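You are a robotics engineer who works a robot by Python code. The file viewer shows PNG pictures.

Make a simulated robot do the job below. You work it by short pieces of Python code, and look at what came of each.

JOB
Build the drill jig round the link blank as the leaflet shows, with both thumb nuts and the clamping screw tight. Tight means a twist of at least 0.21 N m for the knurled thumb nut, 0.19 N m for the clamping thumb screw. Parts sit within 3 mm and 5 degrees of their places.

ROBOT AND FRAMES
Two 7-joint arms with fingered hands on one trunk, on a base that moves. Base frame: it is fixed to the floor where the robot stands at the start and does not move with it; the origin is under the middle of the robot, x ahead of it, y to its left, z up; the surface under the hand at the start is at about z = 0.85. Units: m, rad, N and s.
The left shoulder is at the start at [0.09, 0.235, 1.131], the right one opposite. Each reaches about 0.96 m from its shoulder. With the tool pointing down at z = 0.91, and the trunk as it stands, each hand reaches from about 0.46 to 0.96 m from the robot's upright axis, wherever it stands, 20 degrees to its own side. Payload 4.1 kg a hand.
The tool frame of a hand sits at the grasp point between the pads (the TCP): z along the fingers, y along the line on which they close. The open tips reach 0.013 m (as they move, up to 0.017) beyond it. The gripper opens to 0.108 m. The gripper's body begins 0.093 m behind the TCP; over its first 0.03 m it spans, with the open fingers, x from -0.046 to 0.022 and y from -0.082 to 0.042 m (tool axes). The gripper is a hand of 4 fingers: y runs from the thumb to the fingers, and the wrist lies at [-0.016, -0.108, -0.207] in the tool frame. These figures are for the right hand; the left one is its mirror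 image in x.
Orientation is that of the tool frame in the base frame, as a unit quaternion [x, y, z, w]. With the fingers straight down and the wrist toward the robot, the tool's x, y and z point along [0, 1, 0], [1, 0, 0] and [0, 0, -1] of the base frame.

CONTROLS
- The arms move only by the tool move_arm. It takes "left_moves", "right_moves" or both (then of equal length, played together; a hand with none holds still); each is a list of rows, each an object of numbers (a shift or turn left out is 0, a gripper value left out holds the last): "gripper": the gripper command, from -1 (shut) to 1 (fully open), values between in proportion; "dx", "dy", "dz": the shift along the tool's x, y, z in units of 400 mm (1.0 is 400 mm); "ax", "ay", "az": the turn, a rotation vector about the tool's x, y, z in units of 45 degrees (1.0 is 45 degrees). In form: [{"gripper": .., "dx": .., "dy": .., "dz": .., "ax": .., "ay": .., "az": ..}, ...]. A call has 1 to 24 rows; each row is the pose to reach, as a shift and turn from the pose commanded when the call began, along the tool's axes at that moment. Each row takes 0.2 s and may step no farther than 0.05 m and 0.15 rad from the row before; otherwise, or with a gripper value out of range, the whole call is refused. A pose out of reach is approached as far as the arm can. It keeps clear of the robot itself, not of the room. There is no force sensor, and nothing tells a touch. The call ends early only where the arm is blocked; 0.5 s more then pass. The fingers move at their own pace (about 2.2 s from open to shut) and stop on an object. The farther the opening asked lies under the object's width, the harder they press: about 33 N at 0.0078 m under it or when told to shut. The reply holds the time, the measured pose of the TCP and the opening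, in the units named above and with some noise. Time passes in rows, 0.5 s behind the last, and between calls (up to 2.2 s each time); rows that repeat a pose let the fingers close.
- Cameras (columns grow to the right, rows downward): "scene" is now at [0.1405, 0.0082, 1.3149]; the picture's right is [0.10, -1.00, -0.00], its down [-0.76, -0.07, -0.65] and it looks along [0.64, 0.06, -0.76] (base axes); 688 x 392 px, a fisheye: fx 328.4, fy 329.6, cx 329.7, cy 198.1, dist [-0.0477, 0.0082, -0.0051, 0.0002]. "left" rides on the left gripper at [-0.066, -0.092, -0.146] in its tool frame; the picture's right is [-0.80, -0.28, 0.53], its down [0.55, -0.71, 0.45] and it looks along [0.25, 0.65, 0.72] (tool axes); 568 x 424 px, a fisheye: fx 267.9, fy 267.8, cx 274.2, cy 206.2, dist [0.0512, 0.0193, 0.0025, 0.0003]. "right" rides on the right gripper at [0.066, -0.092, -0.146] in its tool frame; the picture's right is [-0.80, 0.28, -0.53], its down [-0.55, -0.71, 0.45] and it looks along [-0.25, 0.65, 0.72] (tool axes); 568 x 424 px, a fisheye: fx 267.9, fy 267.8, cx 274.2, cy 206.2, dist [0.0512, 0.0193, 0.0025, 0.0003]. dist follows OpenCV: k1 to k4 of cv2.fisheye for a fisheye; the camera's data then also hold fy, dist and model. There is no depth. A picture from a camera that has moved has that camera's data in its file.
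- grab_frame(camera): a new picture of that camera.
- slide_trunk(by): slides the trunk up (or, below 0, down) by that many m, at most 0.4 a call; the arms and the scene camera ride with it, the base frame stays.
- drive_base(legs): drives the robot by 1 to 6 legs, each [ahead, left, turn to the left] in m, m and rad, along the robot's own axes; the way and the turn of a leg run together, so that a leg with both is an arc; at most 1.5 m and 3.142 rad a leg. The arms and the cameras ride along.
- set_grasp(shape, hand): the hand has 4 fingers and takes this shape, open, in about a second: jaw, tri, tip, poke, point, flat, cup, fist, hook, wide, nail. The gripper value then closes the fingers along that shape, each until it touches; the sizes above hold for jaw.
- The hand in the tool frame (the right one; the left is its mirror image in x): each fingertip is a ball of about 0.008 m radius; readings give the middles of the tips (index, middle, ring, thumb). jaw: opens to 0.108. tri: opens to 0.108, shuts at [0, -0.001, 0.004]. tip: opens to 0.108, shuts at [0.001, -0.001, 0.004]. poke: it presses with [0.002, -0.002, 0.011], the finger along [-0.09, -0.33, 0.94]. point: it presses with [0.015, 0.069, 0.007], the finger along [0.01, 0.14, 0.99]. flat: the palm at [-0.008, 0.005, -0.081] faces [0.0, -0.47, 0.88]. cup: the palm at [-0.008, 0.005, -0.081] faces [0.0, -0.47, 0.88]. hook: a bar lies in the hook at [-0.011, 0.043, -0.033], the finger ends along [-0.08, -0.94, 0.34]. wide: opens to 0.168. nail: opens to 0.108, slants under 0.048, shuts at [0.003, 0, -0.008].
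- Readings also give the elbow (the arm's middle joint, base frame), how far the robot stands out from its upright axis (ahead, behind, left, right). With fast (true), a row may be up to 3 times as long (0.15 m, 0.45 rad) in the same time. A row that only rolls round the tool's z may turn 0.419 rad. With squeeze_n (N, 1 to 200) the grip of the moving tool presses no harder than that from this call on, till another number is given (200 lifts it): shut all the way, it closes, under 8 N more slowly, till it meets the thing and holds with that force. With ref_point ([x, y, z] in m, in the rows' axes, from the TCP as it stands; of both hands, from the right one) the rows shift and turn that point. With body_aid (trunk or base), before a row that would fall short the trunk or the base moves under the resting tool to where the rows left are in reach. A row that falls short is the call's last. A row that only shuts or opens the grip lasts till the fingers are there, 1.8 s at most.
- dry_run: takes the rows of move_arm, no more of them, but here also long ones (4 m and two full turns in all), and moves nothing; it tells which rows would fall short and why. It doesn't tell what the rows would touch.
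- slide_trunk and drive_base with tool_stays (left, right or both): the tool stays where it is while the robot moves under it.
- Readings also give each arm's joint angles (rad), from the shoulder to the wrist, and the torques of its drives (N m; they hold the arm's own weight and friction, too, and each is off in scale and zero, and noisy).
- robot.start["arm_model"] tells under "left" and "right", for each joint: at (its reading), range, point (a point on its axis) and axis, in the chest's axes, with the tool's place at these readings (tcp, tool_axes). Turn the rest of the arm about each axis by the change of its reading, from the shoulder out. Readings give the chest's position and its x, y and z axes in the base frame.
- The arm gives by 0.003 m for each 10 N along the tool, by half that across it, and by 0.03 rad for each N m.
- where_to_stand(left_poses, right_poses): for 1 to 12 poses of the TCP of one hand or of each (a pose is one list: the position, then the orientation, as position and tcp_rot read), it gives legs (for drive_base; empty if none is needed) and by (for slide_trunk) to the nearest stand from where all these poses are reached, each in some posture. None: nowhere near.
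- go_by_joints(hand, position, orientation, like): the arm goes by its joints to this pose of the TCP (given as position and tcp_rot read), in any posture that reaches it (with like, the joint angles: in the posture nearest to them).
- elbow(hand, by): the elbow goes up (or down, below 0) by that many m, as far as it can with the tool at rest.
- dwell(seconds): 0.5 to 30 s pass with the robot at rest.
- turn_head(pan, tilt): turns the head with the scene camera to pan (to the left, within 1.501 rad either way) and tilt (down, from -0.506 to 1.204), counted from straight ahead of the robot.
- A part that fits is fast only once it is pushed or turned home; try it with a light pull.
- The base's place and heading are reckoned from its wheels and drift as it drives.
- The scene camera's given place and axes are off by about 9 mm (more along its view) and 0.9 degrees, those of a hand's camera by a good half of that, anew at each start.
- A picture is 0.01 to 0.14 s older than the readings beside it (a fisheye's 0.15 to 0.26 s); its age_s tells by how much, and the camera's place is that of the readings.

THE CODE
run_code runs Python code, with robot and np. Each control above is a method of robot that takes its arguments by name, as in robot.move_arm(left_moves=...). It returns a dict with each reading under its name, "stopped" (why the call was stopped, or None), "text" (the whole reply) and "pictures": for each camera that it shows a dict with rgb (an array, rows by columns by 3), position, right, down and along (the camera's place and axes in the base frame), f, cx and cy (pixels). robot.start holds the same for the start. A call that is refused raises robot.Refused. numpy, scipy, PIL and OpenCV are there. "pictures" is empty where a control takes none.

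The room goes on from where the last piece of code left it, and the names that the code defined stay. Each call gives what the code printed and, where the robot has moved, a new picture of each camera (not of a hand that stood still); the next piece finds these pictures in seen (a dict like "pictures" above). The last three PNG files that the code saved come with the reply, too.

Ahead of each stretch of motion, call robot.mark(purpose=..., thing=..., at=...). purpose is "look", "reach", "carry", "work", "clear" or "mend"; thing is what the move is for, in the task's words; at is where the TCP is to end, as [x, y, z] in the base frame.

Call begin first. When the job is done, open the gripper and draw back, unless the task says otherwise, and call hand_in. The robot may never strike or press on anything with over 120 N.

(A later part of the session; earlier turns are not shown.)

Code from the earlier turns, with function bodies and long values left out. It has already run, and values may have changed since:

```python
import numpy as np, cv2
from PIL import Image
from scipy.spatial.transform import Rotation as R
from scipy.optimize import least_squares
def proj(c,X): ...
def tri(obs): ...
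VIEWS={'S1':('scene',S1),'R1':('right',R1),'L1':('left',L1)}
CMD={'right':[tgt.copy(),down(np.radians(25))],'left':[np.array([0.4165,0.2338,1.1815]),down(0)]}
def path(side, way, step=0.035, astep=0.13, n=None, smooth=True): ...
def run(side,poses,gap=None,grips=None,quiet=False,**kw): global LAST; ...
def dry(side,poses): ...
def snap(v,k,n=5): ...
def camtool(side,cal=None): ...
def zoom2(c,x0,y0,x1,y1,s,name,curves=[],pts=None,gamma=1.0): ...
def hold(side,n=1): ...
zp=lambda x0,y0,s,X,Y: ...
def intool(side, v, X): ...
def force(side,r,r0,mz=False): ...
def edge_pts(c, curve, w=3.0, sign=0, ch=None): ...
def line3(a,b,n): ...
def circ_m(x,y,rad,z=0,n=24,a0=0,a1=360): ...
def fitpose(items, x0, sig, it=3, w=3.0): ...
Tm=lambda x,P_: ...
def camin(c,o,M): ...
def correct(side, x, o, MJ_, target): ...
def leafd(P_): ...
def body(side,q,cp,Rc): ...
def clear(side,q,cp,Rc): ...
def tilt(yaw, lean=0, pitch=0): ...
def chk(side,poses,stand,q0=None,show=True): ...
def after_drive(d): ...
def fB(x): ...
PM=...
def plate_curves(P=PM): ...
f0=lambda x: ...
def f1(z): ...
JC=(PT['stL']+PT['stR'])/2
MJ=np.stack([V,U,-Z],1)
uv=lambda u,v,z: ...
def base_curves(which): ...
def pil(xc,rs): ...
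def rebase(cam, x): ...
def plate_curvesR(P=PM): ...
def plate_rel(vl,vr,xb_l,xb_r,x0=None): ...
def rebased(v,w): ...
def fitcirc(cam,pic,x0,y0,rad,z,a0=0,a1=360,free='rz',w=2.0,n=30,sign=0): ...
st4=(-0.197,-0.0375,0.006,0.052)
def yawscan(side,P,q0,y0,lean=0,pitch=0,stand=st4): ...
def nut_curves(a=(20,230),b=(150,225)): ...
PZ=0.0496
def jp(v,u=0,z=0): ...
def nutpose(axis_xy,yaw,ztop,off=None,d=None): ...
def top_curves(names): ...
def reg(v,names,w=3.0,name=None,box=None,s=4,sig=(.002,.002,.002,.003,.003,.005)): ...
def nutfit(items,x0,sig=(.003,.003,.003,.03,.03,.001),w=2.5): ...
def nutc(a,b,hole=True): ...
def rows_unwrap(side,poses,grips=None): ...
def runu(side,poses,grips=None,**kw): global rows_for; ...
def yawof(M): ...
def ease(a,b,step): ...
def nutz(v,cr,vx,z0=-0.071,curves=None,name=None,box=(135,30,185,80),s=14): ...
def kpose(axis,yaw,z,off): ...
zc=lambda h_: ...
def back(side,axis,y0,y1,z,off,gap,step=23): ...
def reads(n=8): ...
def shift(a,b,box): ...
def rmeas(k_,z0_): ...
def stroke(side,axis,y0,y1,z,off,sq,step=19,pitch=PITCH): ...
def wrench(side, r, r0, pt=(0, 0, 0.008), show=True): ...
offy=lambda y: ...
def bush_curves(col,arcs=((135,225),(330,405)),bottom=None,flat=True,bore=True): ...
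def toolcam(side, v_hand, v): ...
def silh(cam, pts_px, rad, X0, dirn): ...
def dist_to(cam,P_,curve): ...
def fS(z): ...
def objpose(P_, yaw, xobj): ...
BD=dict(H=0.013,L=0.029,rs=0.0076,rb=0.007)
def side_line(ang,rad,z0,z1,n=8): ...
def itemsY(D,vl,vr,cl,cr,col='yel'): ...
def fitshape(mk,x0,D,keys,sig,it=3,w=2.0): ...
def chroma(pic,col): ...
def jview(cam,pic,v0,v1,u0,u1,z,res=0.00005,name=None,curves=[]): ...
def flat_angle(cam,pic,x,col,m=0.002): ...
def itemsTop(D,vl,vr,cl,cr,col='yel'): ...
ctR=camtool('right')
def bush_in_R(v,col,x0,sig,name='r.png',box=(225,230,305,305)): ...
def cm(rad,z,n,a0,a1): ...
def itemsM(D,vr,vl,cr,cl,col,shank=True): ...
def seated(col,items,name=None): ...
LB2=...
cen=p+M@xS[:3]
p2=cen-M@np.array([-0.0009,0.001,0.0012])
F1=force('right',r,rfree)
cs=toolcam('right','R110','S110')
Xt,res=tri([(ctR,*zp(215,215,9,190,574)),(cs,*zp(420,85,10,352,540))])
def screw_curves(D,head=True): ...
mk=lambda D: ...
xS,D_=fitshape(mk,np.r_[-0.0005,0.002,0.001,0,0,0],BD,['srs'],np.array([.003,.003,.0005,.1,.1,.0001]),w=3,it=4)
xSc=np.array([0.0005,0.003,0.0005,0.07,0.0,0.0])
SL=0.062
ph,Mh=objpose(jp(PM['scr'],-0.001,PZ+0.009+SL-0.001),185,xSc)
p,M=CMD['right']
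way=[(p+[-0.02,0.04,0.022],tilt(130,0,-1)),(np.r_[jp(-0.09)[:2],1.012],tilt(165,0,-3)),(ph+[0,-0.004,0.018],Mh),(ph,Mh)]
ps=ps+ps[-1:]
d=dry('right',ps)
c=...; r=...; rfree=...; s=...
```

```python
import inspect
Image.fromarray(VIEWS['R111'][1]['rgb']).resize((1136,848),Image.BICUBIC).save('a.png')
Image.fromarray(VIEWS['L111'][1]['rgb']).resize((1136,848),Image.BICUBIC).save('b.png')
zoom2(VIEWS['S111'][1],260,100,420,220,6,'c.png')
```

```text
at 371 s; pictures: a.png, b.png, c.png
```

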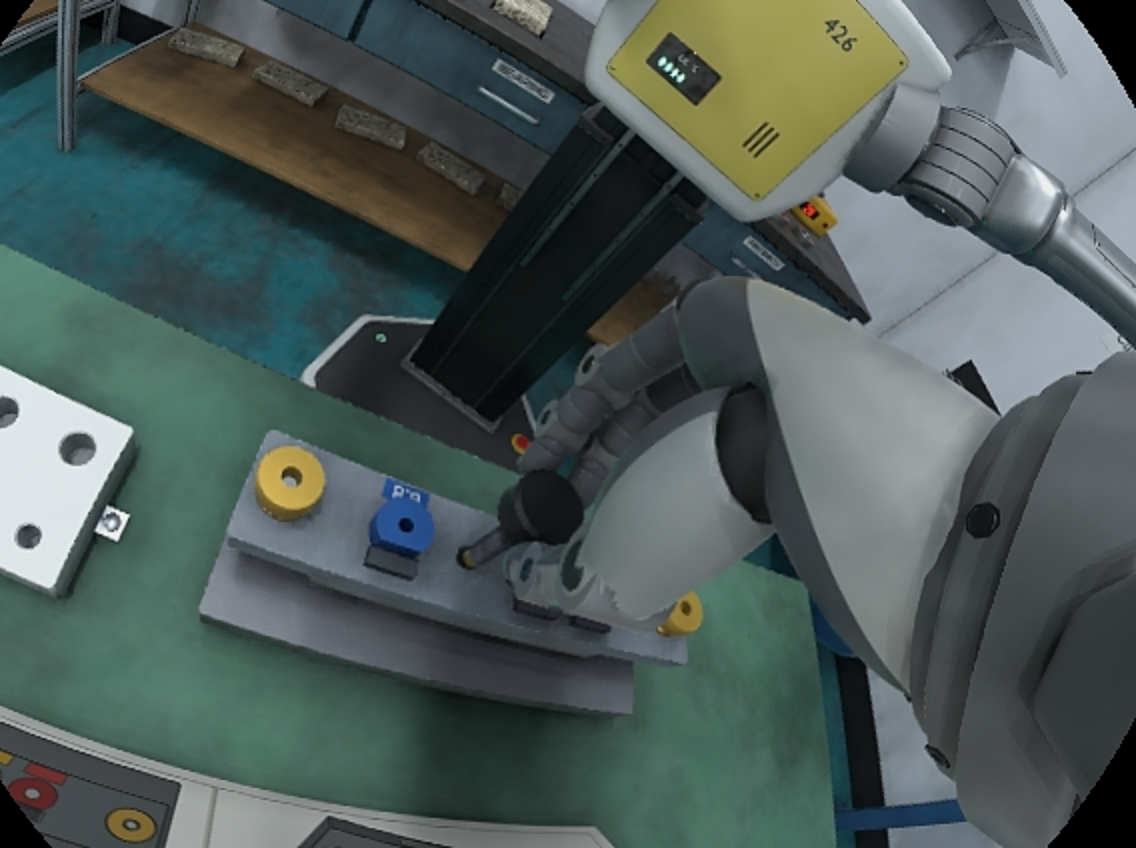

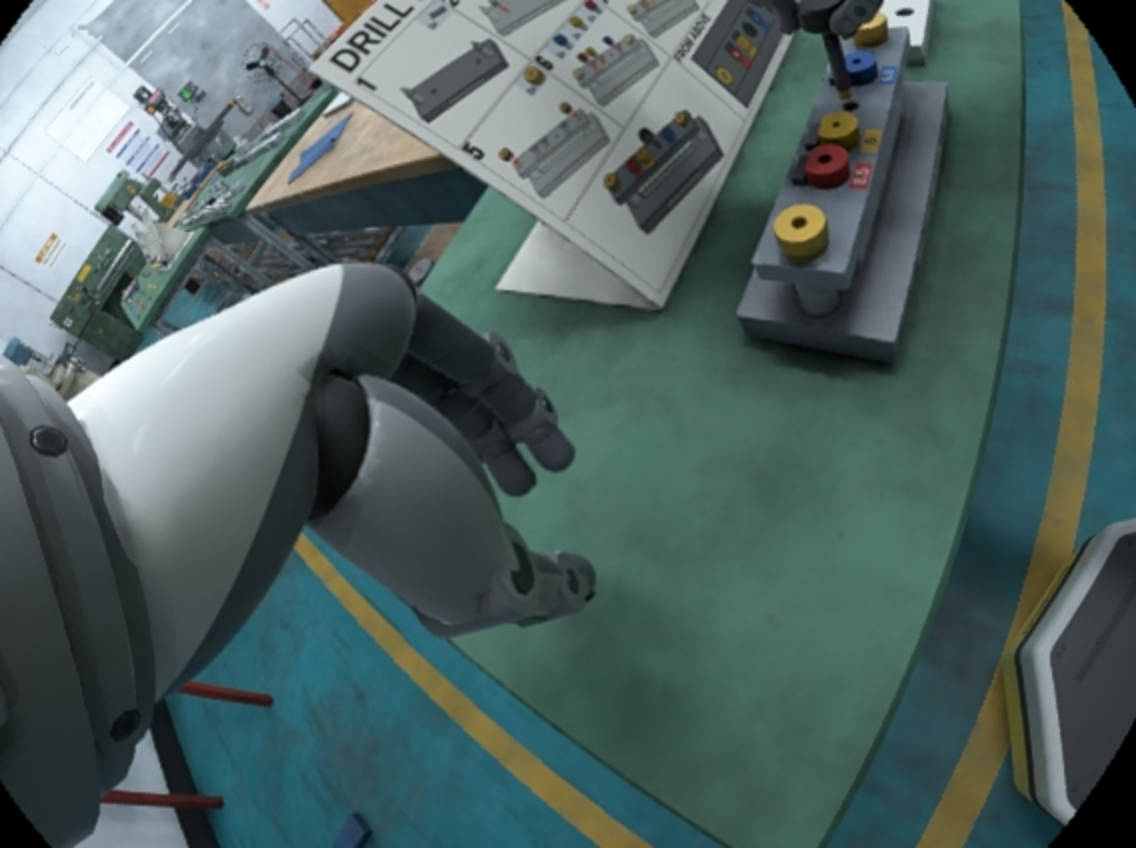

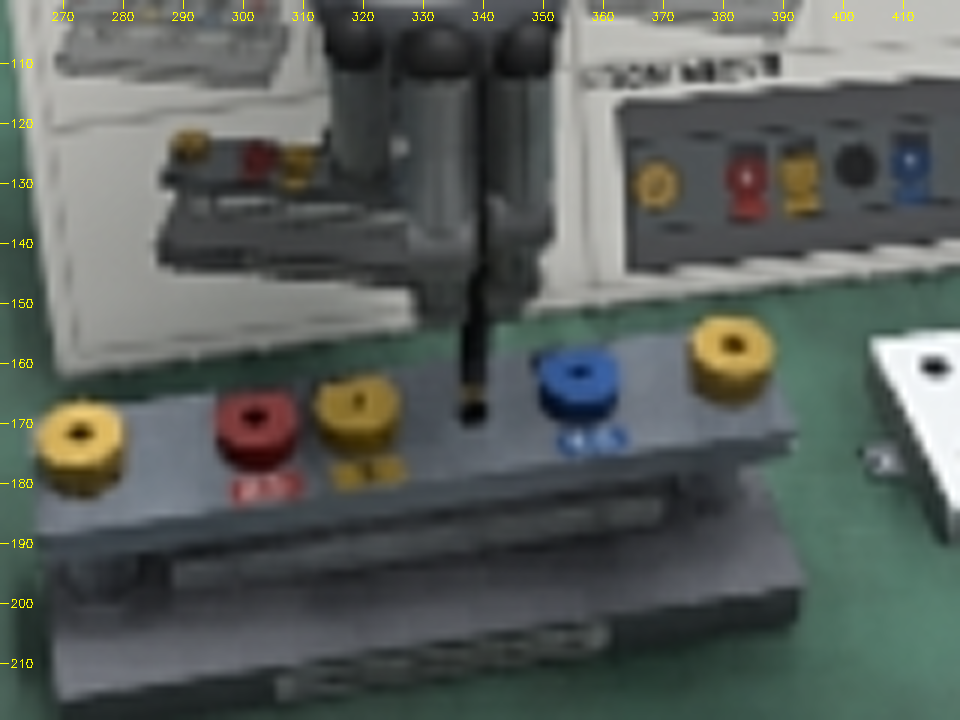

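```python
RF=[('near',-0.115,-0.035),('far',-0.115,0.115),('right',-0.02,0.02),('b','far',0,50),('b','left',14,24),('b','right',14,24)]
cR=reg('R111',RF,name='a.png',box=(90,200,370,370),s=4)
cL=reg('L111',LB2+['scr'],name='b.png',box=(350,0,490,190),s=5)
cS=reg('S111',['scr', ('near', -0.115, 0.115), ('far', -0.04, 0.0), ('far',0.07,0.09),('b', 'near', 0, 50), ('b', 'right', 0, 10), ('b', 'left', 0, 10)],name='c.png',box=(255,140,410,225),s=7)
```

```text
R111 reg [-2.4 -1.9 -0.2  3.5 -1.3 -2.1] 0.32
L111 reg [ 2.1 -0.7 -0.8  1.3  2.8  1.1] 0.31
S111 reg [ 0.6 -2.2 -2.  -0.3  1.2  1.6] 0.33
at 371 s; pictures: a.png, b.png, c.png
```

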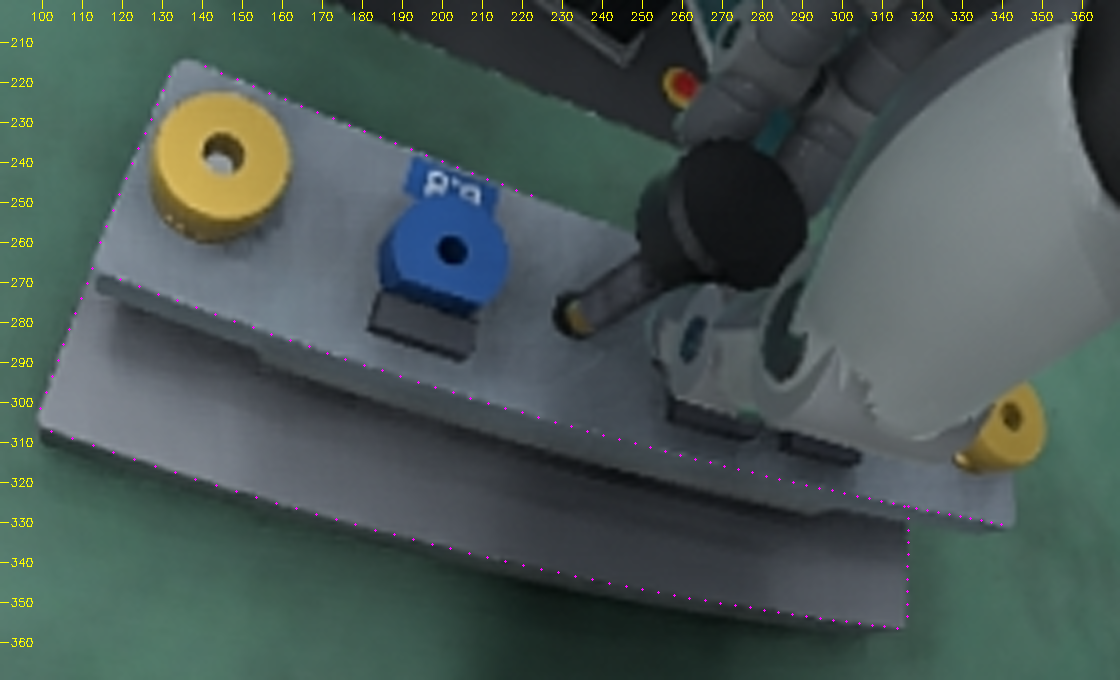

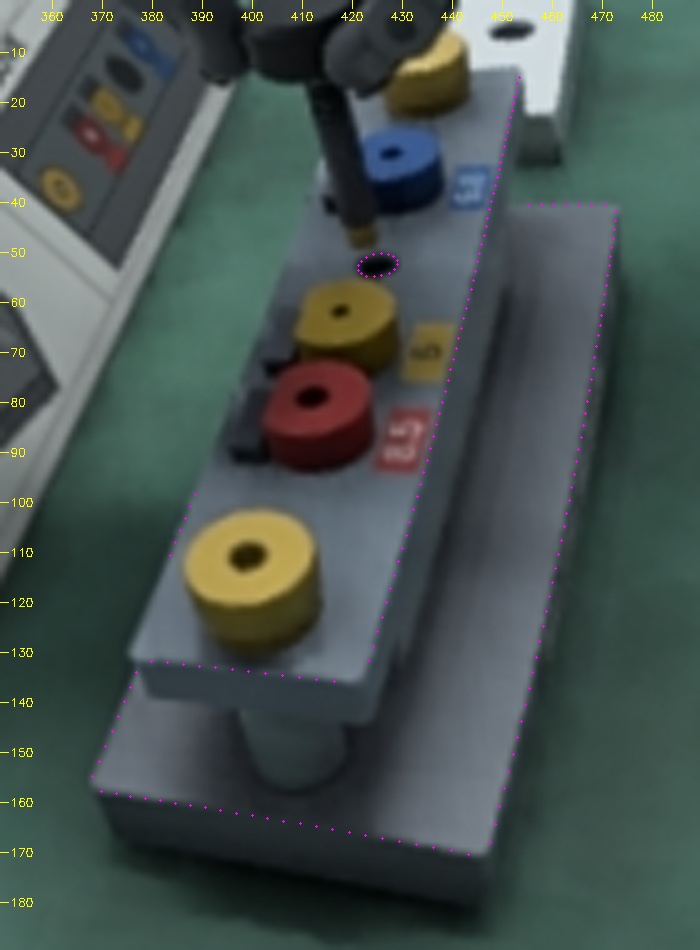

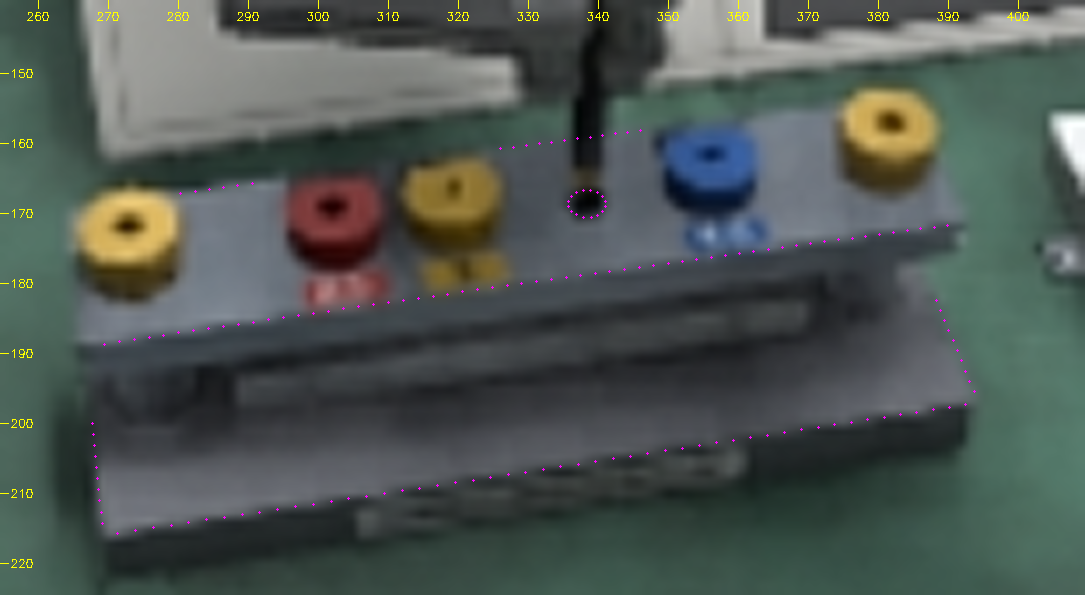

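```python
def sil(cam,x,rad,z0,z1,n=10):
    c=R.from_rotvec(x[3:]).inv().apply(cam['position']-x[:3]); a=np.degrees(np.arctan2(c[1],c[0])); d=np.degrees(np.arccos(rad/np.hypot(c[0],c[1])))
    return [side_line(a+d,rad,z0,z1,n),side_line(a-d,rad,z0,z1,n)],a
def scr_items(x,cams):
    out=[]
    for v,cam,kind in cams:
        s_,a=sil(cam,x,BD['srs'],{'R':0.036,'L':0.024,'S':0.040}[kind],BD['sL']-0.006,12)
        cu=list(s_)
        if kind=='R': cu+=[circ_m(0,0,BD['sr'],0,30,a+95,a+265),circ_m(0,0,0.0035,BD['sL'],8,a-60,a+60)]
        if kind=='L': cu+=[circ_m(0,0,0.0035,BD['sL'],8,a-70,a+70)]
        out.append((cam,VIEWS[v][1],cu))
    return out
X,res=tri([(cR,234.5,278),(cL,422,47.5),(cS,338,165)]); print(X*1000,res)
x0=np.r_[X[0],X[1],X[2]-BD['sL']+0.001,0,0,0]
cams=[('R111',cR,'R'),('L111',cL,'L'),('S111',cS,'S')]
for _ in range(2):
    x0,sd,rms=fitpose(scr_items(x0,cams),x0,np.array([.003,.003,.003,.05,.05,.001]),w=2.0,it=3)
print(np.round(x0*1000,1),np.round(sd*1000,1),rms,'tip',np.round(Tm(x0,np.array([[0,0,BD['sL']]]))*1000,1),'hole',PM['scr'],-PZ)
it=scr_items(x0,cams)
for (cam,pic,cu),nm,box,s in zip(it,['a.png','b.png','c.png'],[(215,225,305,295),(390,0,450,65),(320,140,360,180)],[12,14,20]):
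    zoom2(pic,*box,s,nm,curves=[proj(cam,Tm(x0,c_)) for c_ in cu]+[proj(cam,circ_m(PM['scr'],0,PM['rS'],-PZ,16))],gamma=0.7)
```

```text
[-19.8564   2.5469 -56.5438] [array([0.9, 0.6]), array([0.2, 0.2]), array([ 0.5, -0. ])]
[ -17.8   -0.  -118.1  -43.3  -41.8   -0. ] [0.3 0.2 0.2 5.1 5.6 1. ] 0.4843202440767456 tip [[-20.4   2.7 -56.5]] hole -0.019107310458651248 -0.0496
at 371 s; pictures: a.png, b.png, c.png
```

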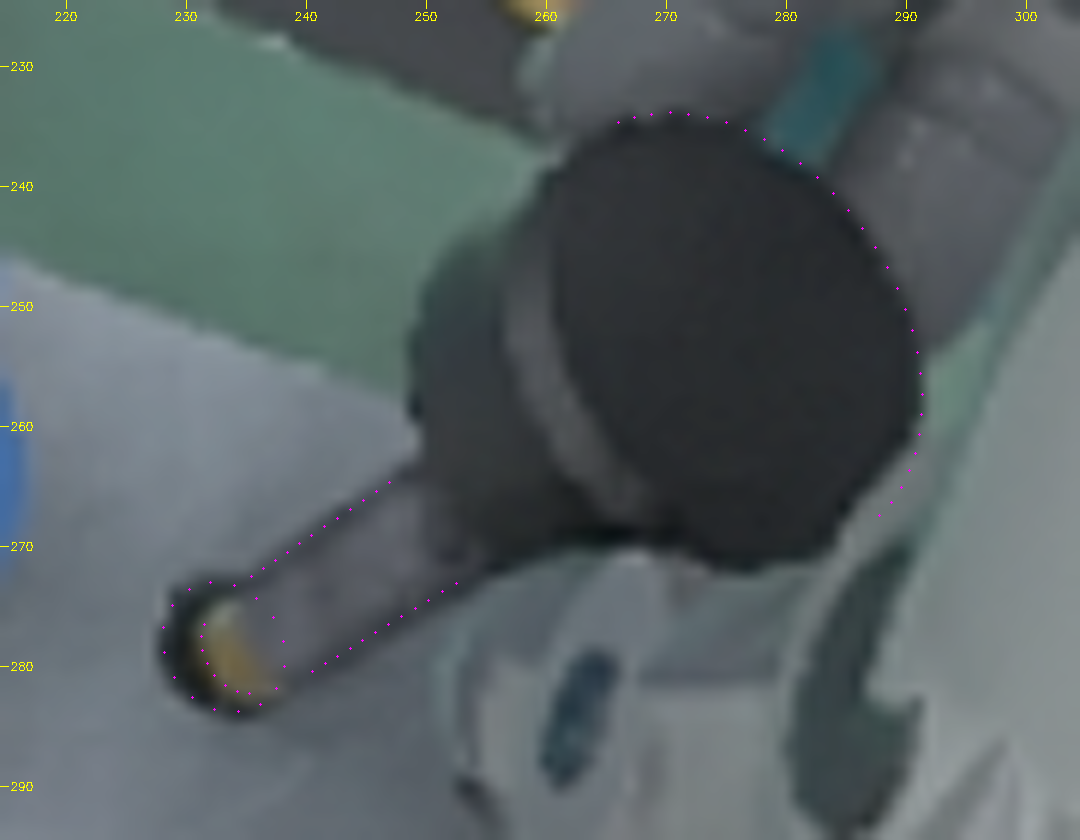

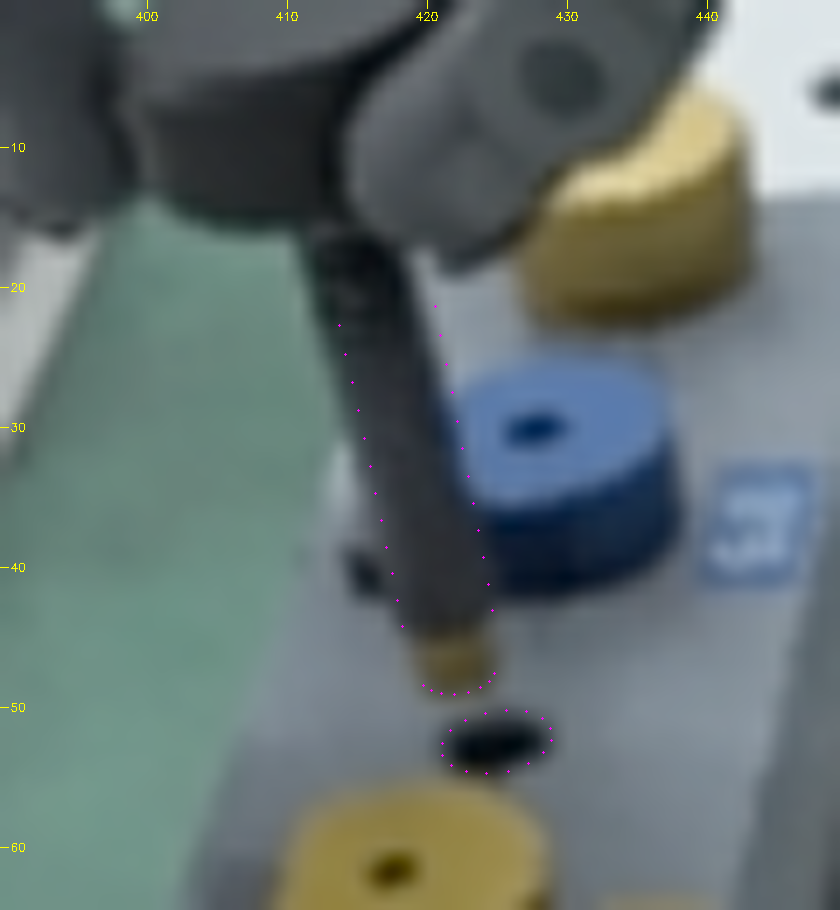

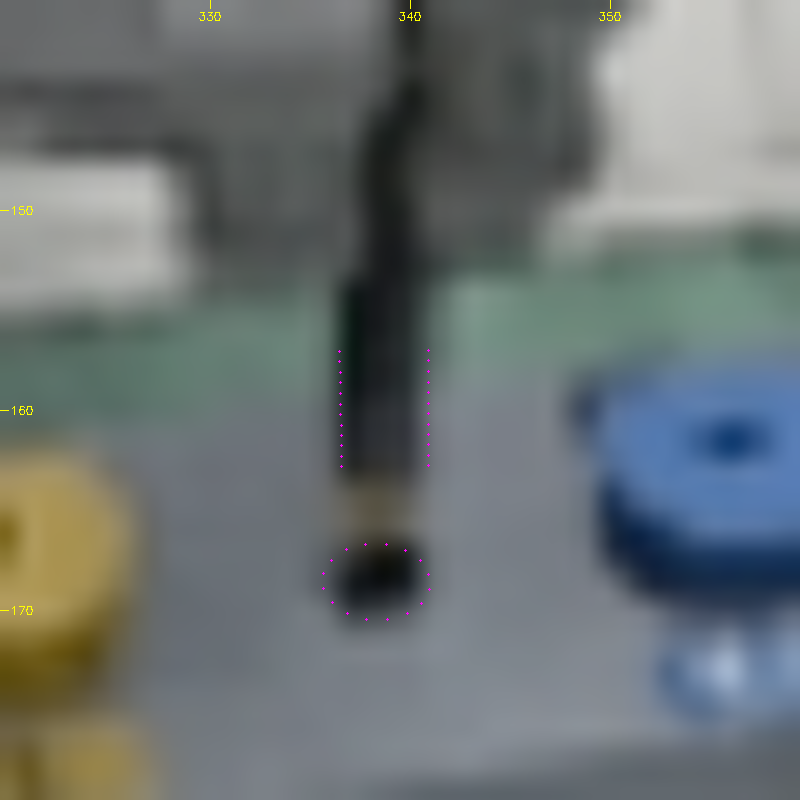

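```python
def scr_items2(x,cams,rad=0.004):
    out=[]
    for v,cam,kind in cams:
        s_,a=sil(cam,x,rad,{'R':0.038,'L':0.019,'S':0.036}[kind],BD['sL']-0.007,14)
        cu=list(s_)
        if kind=='R': cu+=[circ_m(0,0,0.0035,BD['sL'],8,a-60,a+60)]
        if kind=='L': cu+=[circ_m(0,0,0.0035,BD['sL'],8,a-70,a+70)]
        out.append((cam,VIEWS[v][1],cu))
    return out
x1=np.r_[-0.0195,0.002,-0.118,0,0,0]
for _ in range(3):
    x1,sd,rms=fitpose(scr_items2(x1,cams),x1,np.array([.01,.01,.003,.1,.1,.001]),w=2.0,it=3)
    print(np.round(x1*1000,1),np.round(sd*1000,1),rms,'tip',np.round(Tm(x1,np.array([[0,0,BD['sL']]]))*1000,1),'hole',PM['scr'],-PZ)
it=scr_items2(x1,cams)
for (cam,pic,cu),nm,box,s in zip(it,['a.png','b.png','c.png'],[(215,225,305,295),(390,0,450,65),(320,140,360,180)],[12,14,20]):
    zoom2(pic,*box,s,nm,curves=[proj(cam,Tm(x1,c_)) for c_ in cu+[circ_m(0,0,0.014,0,40),circ_m(0,0,0.014,0.013,40)]]+[proj(cam,circ_m(PM['scr'],0,PM['rS'],-PZ,16))],gamma=0.7)
```

```text
[ -16.6    2.3 -117.7    1.8  -63.3    0. ] [ 0.9  0.5  0.3 10.2 16.8  1. ] 0.5801677573885528 tip [[-20.5   2.2 -56.1]] hole -0.019107310458651248 -0.0496
[ -16.9    2.3 -117.8    3.2  -60.4    0. ] [ 0.9  0.5  0.3 10.2 16.7  1. ] 0.5465134805788198 tip [[-20.6   2.1 -56.2]] hole -0.019107310458651248 -0.0496
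[ -17.1    2.4 -117.6    8.9  -55.7    0. ] [ 0.9  0.5  0.3 10.6 16.7  1. ] 0.5307481146315817 tip [[-20.6   1.8 -56. ]] hole -0.019107310458651248 -0.0496
at 371 s; pictures: a.png, b.png, c.png
```

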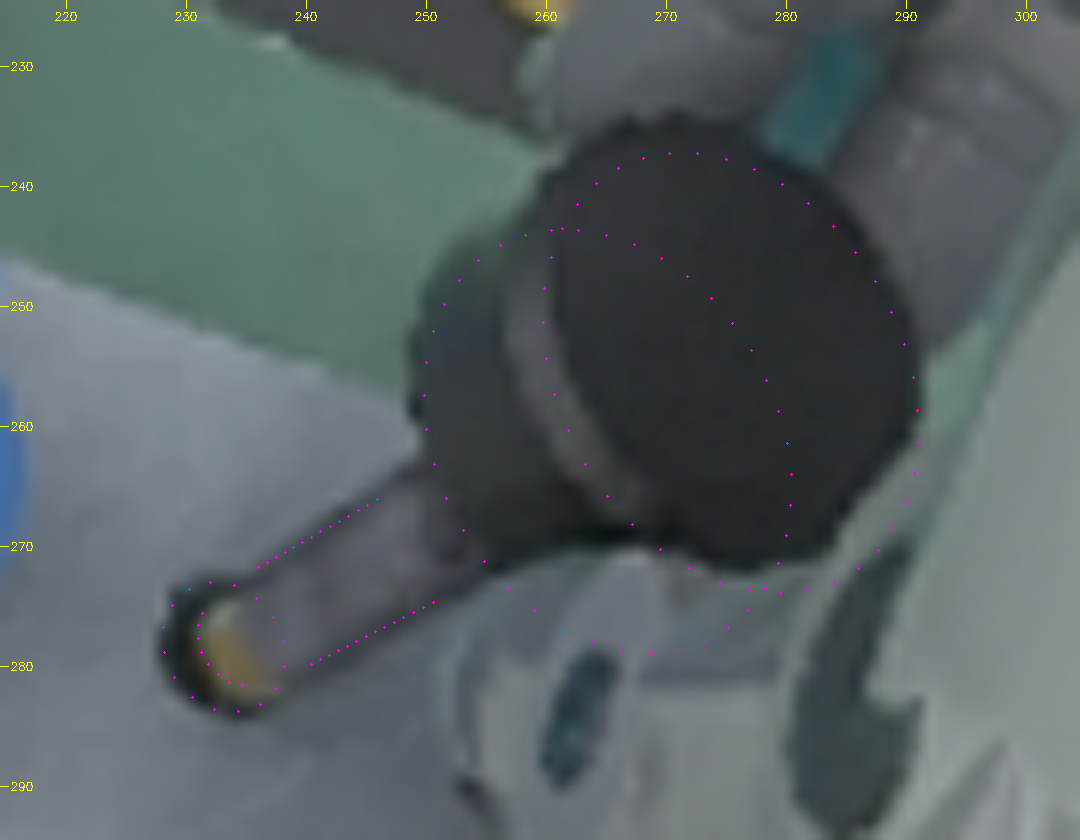

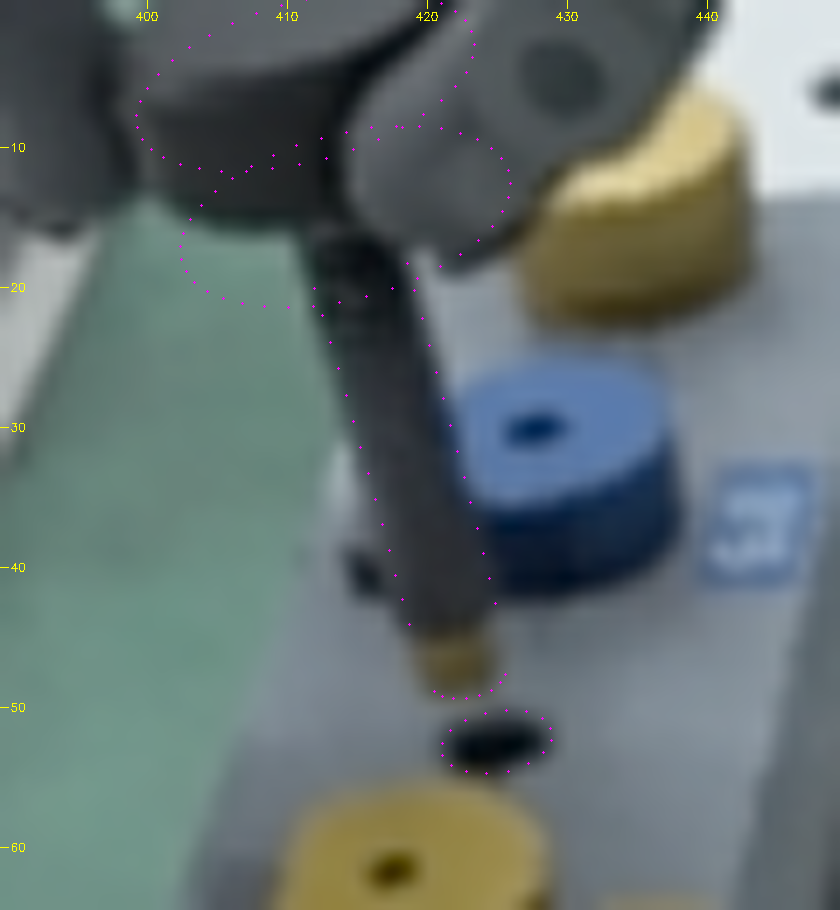

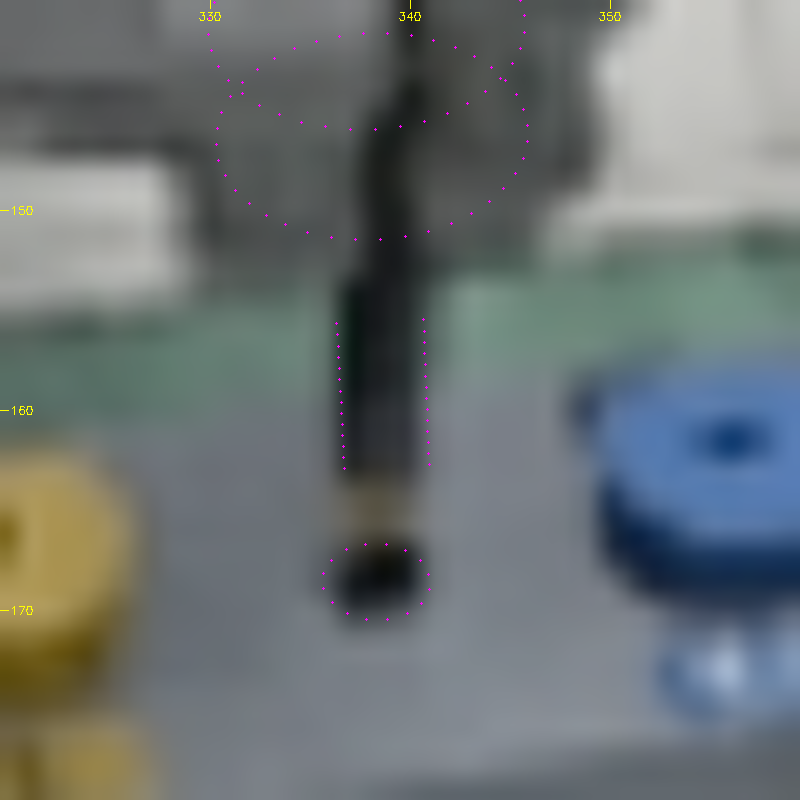

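```python
def scr_model(x,D,cams,xr):
    out=[]
    for v,cam,kind in cams:
        s_,a=sil(cam,xr,0.004,0,1,2); c=R.from_rotvec(xr[3:]).inv().apply(cam['position']-xr[:3]); d=np.degrees(np.arccos(0.004/np.hypot(c[0],c[1])))
        L=D['sL']; z0={'R':L-0.024,'L':L-0.046,'S':L-0.026}[kind]
        cu=[side_line(a+d,D['srs'],z0,L-0.007,14),side_line(a-d,D['srs'],z0,L-0.007,14)]
        if kind=='R': cu+=[circ_m(0,0,D['rt'],L,8,a-60,a+60),circ_m(0,0,D['sr'],0,24,a+100,a+240),circ_m(0,0,D['sr'],D['sH'],8,*RA(a))]
        if kind=='L': cu+=[circ_m(0,0,D['rt'],L,8,a-70,a+70),circ_m(0,0,D['sr'],D['sH'],8,*LA(a)),circ_m(0,0,D['sr'],0,10,*LA2(a))]
        out.append((cam,VIEWS[v][1],cu))
    return out
x2=np.r_[-0.0205,0.0025,-0.1245,0,0,0]; D2=dict(sr=0.014,sH=0.013,sL=0.068,srs=0.004,rt=0.0035)
for (v,cam,kind),nm,box,s in zip(cams,['a.png','b.png','c.png'],[(215,225,305,295),(390,0,450,65),(320,140,360,180)],[12,14,20]):
    s_,a=sil(cam,x2,0.004,0.014,0.062,20)
    zoom2(VIEWS[v][1],*box,s,nm,curves=[proj(cam,Tm(x2,c_)) for c_ in s_+[circ_m(0,0,0.014,0,40),circ_m(0,0,0.014,0.013,40,a,a+100),circ_m(0,0,0.0035,0.068,12)]],gamma=0.7)
    print(v,a)
```

```text
R111 133.5497062768139
L111 -17.244019759032078
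S111 -76.45246735616077
at 371 s; pictures: a.png, b.png, c.png
```

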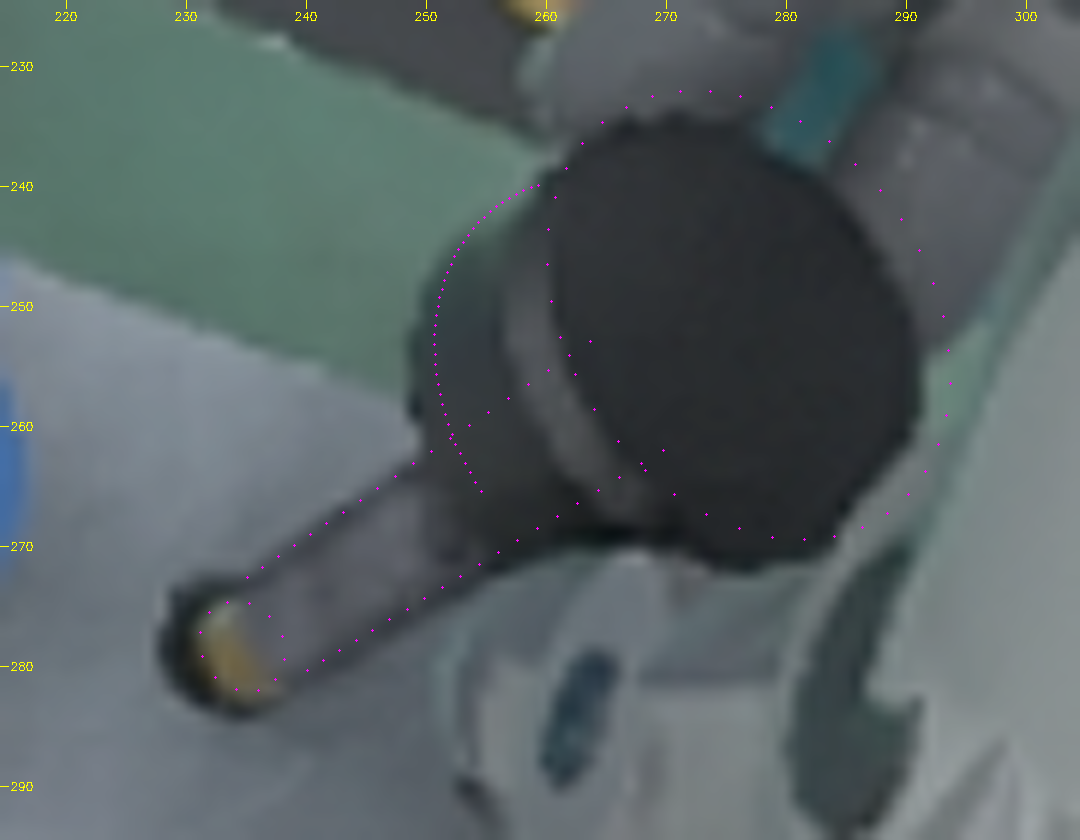

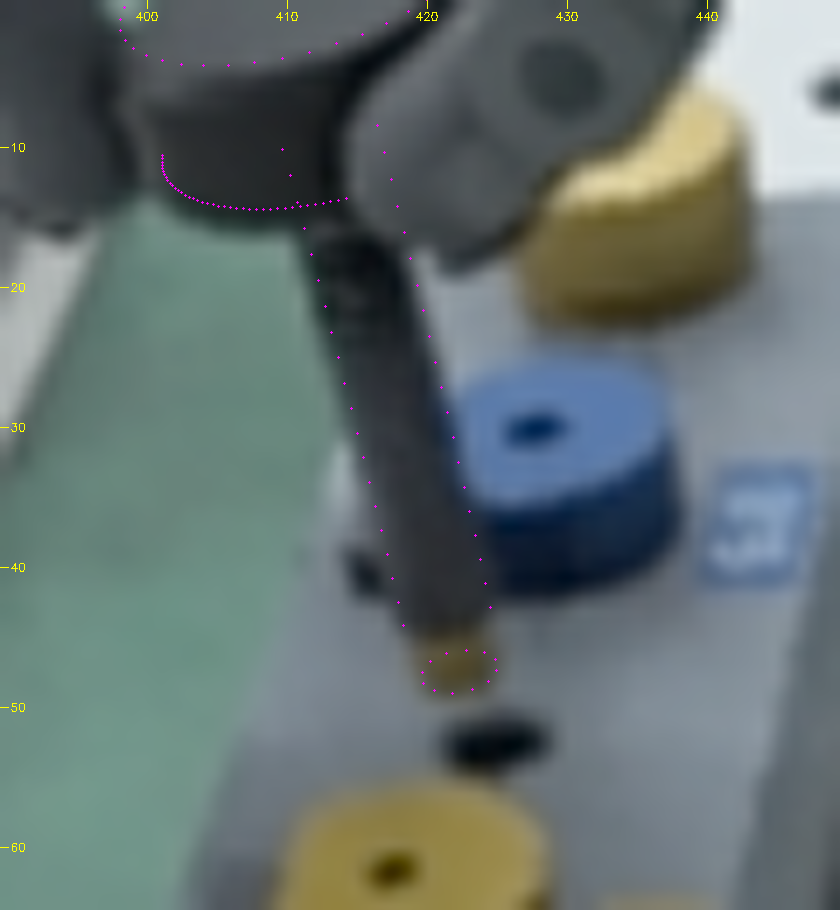

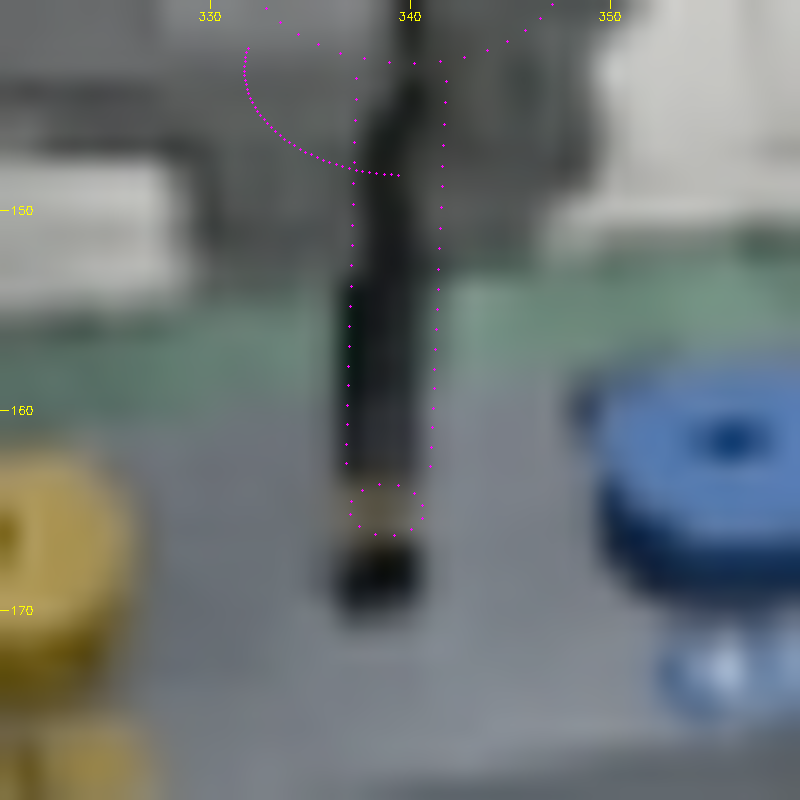

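```python
RA=lambda a:(a+5,a+70); LA=lambda a:(a+10,a+75); LA2=lambda a:(a-40,a+50)
def fit_screw(x0,D,cams,keys=('sL','sH','sr','srs','rt'),it=4,w=2.0):
    D=dict(D); D0=dict(D); x=np.array(x0,float); sig=np.array([.01,.01,.01,.1,.1,.001])
    for i in range(it):
        data=[]; xr=x.copy()
        for cam,pic,curves in scr_model(x,D,cams,xr):
            for cu_ in curves:
                q,n,m,ok=edge_pts(pic,proj(cam,Tm(x,cu_)),w if i<it-1 else 1.2); data.append((q,n,ok&(m>1.5)))
        def f(z):
            E=dict(D); E.update(zip(keys,z[6:])); out=[]; j=0
            for cam,pic,curves in scr_model(z[:6],E,cams,xr):
                for cu_ in curves:
                    q,n,ok=data[j]; j+=1; out.append(((proj(cam,Tm(z[:6],cu_))-q)*n).sum(1)[ok]/0.4)
            return np.concatenate(out+[(z[:6]-x0)/sig,(z[6:]-np.array([D0[k] for k in keys]))/0.002])
        s_=least_squares(f,np.r_[x,[D[k] for k in keys]],loss='soft_l1',x_scale=0.001); x=s_.x[:6]; D.update(zip(keys,s_.x[6:]))
    sd=np.sqrt(np.diag(np.linalg.inv(s_.jac.T@s_.jac)))
    print('pose',np.round(x*1000,1),'sd',np.round(sd*1000,1),{k:round(D[k]*1000,1) for k in keys},'rms',round(np.sqrt(np.mean(s_.fun**2))*0.4,2),'tip',np.round(Tm(x,np.array([[0,0,D['sL']]]))[0]*1000,1)); return x,D
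x3,D3=fit_screw(np.r_[-0.0195,0.003,-0.123,0,-0.01,0],dict(D2,sL=0.0665),cams)
for (cam,pic,cu),nm,box,s in zip(scr_model(x3,D3,cams,x3),['a.png','b.png','c.png'],[(215,225,305,295),(390,0,450,65),(320,140,360,180)],[12,14,20]):
    zoom2(pic,*box,s,nm,curves=[proj(cam,Tm(x3,c_)) for c_ in cu]+[proj(cam,circ_m(PM['scr'],0,PM['rS'],-PZ,16))],gamma=0.7)
tc=intool('right','R111',JC+MJ@x3[:3]); print(tc)
```

```text
pose [ -21.2    3.4 -122.7   17.1   28.3    0. ] sd [0.1 0.2 0.1 5.3 4.1 1.  0.7 0.3 0.1 0.1 0.5] {'sL': np.float64(65.0), 'sH': np.float64(14.1), 'sr': np.float64(13.8), 'srs': np.float64(4.8), 'rt': np.float64(4.8)} rms 0.28 tip [-19.4   2.3 -57.8]
[-0.0006  0.001  -0.002 ]
at 371 s; pictures: a.png, b.png, c.png
```

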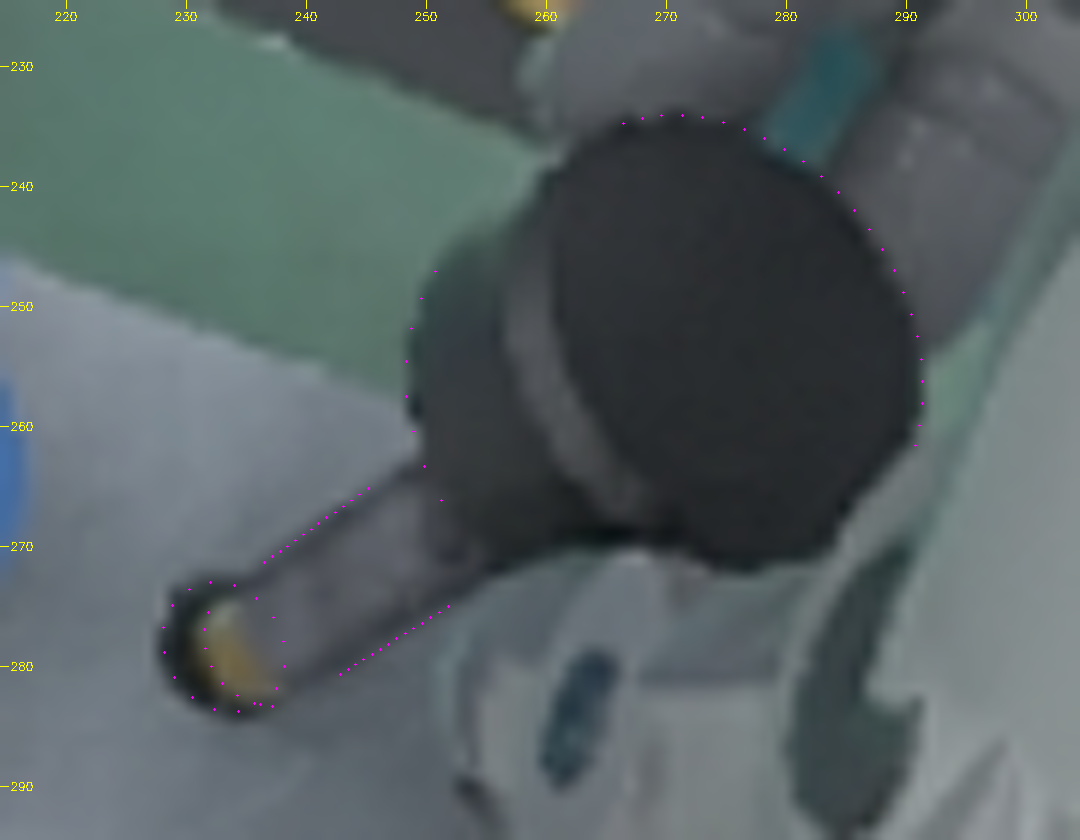

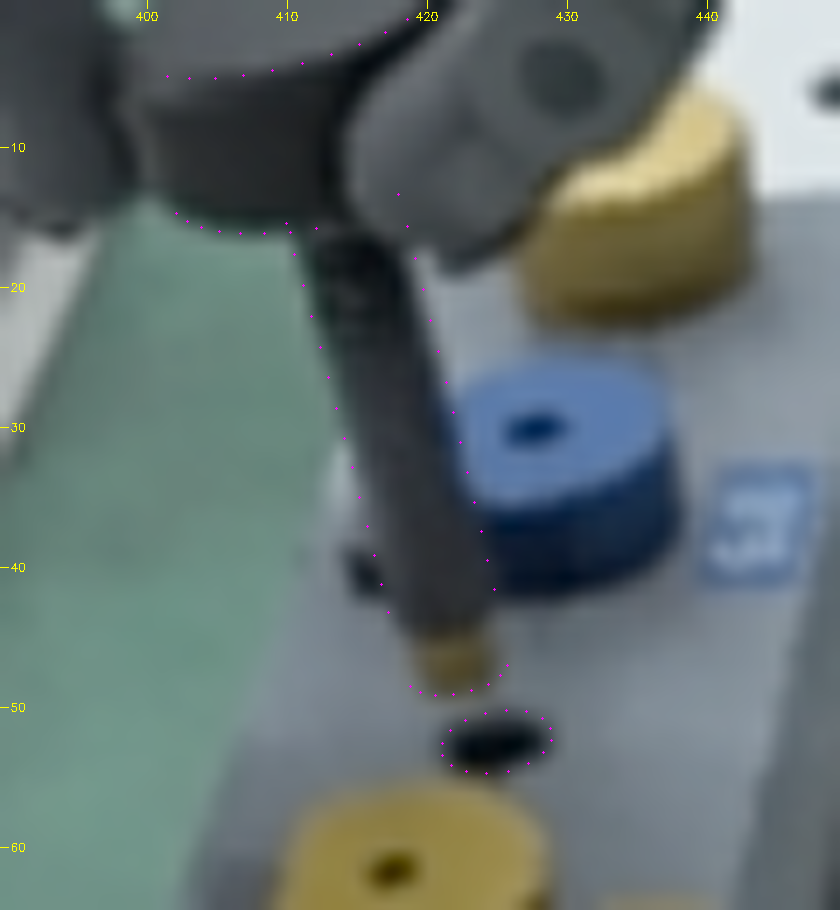

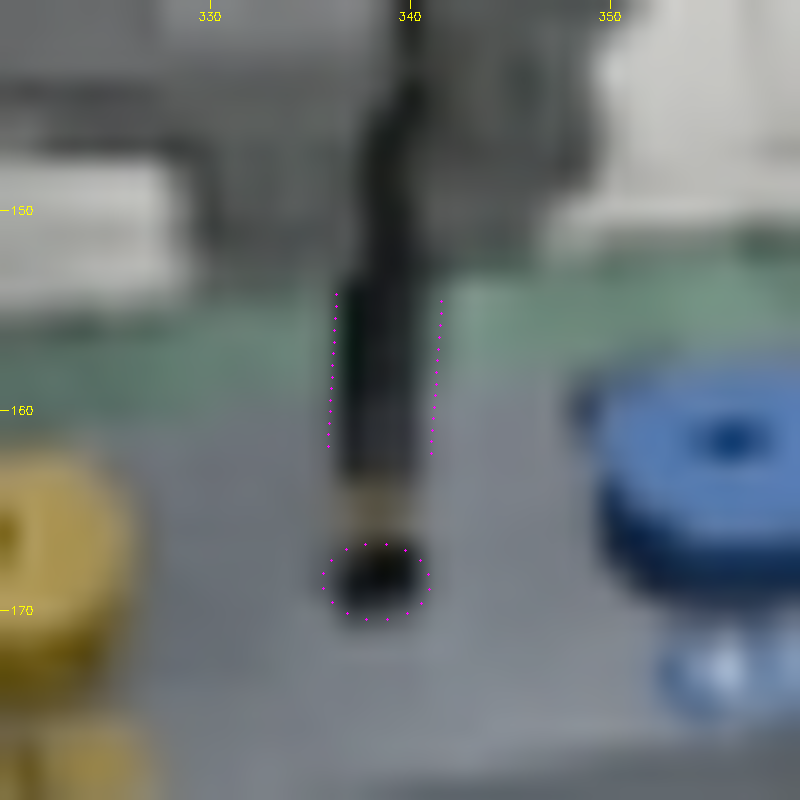

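```python
def intool2(side,cj,X):
    t=camtool(side); d=X-cj['position']
    return t['position']+(d@cj['right'])*t['right']+(d@cj['down'])*t['down']+(d@cj['along'])*t['along']
tipT=intool2('right',cR,Tm(x3,np.array([[0,0,0.066]]))[0]); topT=intool2('right',cR,x3[:3]); print(topT,tipT,(tipT-topT)/0.066)
xnow=np.r_[-0.0210,0.0033,-0.1227,0.015,0.020,0]
pA=correct('right',xnow,JC,MJ,np.r_[PM['scr'],0,-0.1195,0,0,0])
pB=correct('right',xnow,JC,MJ,np.r_[PM['scr'],0,-0.1125,0,0,0])
ps=path('right',[pA],n=2)+[(pA[0]+(pB[0]-pA[0])*t,pA[1]) for t in(0.25,0.6,1.0)]
print(pA[0],pB[0],yawof(pB[1]),pB[1][:,2])
d=dry('right',ps)
if 'short' not in d['text'] or 'No row' in d['text'] or True:
    pass
```

```text
[ 0.0019  0.0019 -0.0021] [ 0.0001 -0.0008  0.0638] [-0.0271 -0.0413  0.9988]
[ 0.3968 -0.0104  0.9889] [ 0.3968 -0.0104  0.9819] -175.05689716847795 [-0.0495 -0.0207 -0.9986]
every row is in reach
right fingertips at the last pose, as now bent (base frame): [[0.38, -0.02, 0.981], [0.38, -0.001, 0.98], [0.404, 0.02, 1.054], [0.418, -0.007, 0.98]]
at 371 s; pictures: scene
```

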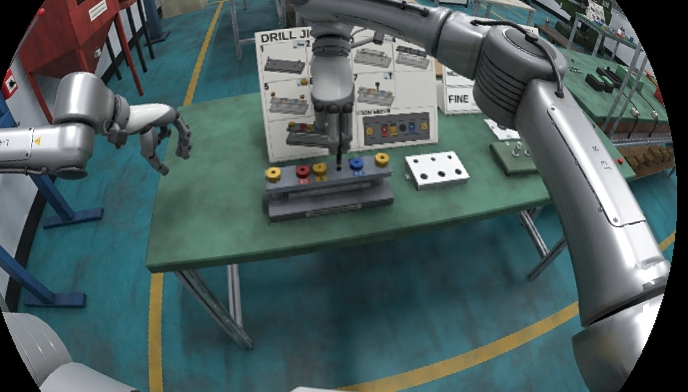

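```python
robot.mark(purpose='carry',thing='clamping thumb screw',at=[float(t) for t in pB[0]])
r=run('right',ps); print(force('right',r,rfree)); rB=r
snap('R112','right',4); snap('L112','left',4); snap('S112','scene',4)
zoom2(VIEWS['R112'][1],190,210,320,320,8,'a.png',gamma=0.7); zoom2(VIEWS['L112'][1],385,0,455,75,12,'b.png',gamma=0.7); zoom2(VIEWS['S112'][1],310,135,370,185,14,'c.png',gamma=0.7)
```

```text
t 372.2 stop None cmd [ 0.3968 -0.0104  0.9819] read-cmd mm [1.8 2.  2.3] mrad [ 2.9  2.1 -0.5] gap 0.023 tq [23.73, 8.0, 7.23, 0.02, -0.26, -0.29, 0.05]
[0.1 0.4 0.9]
at 372 s; pictures: scene, right, a.png, b.png, c.png
```

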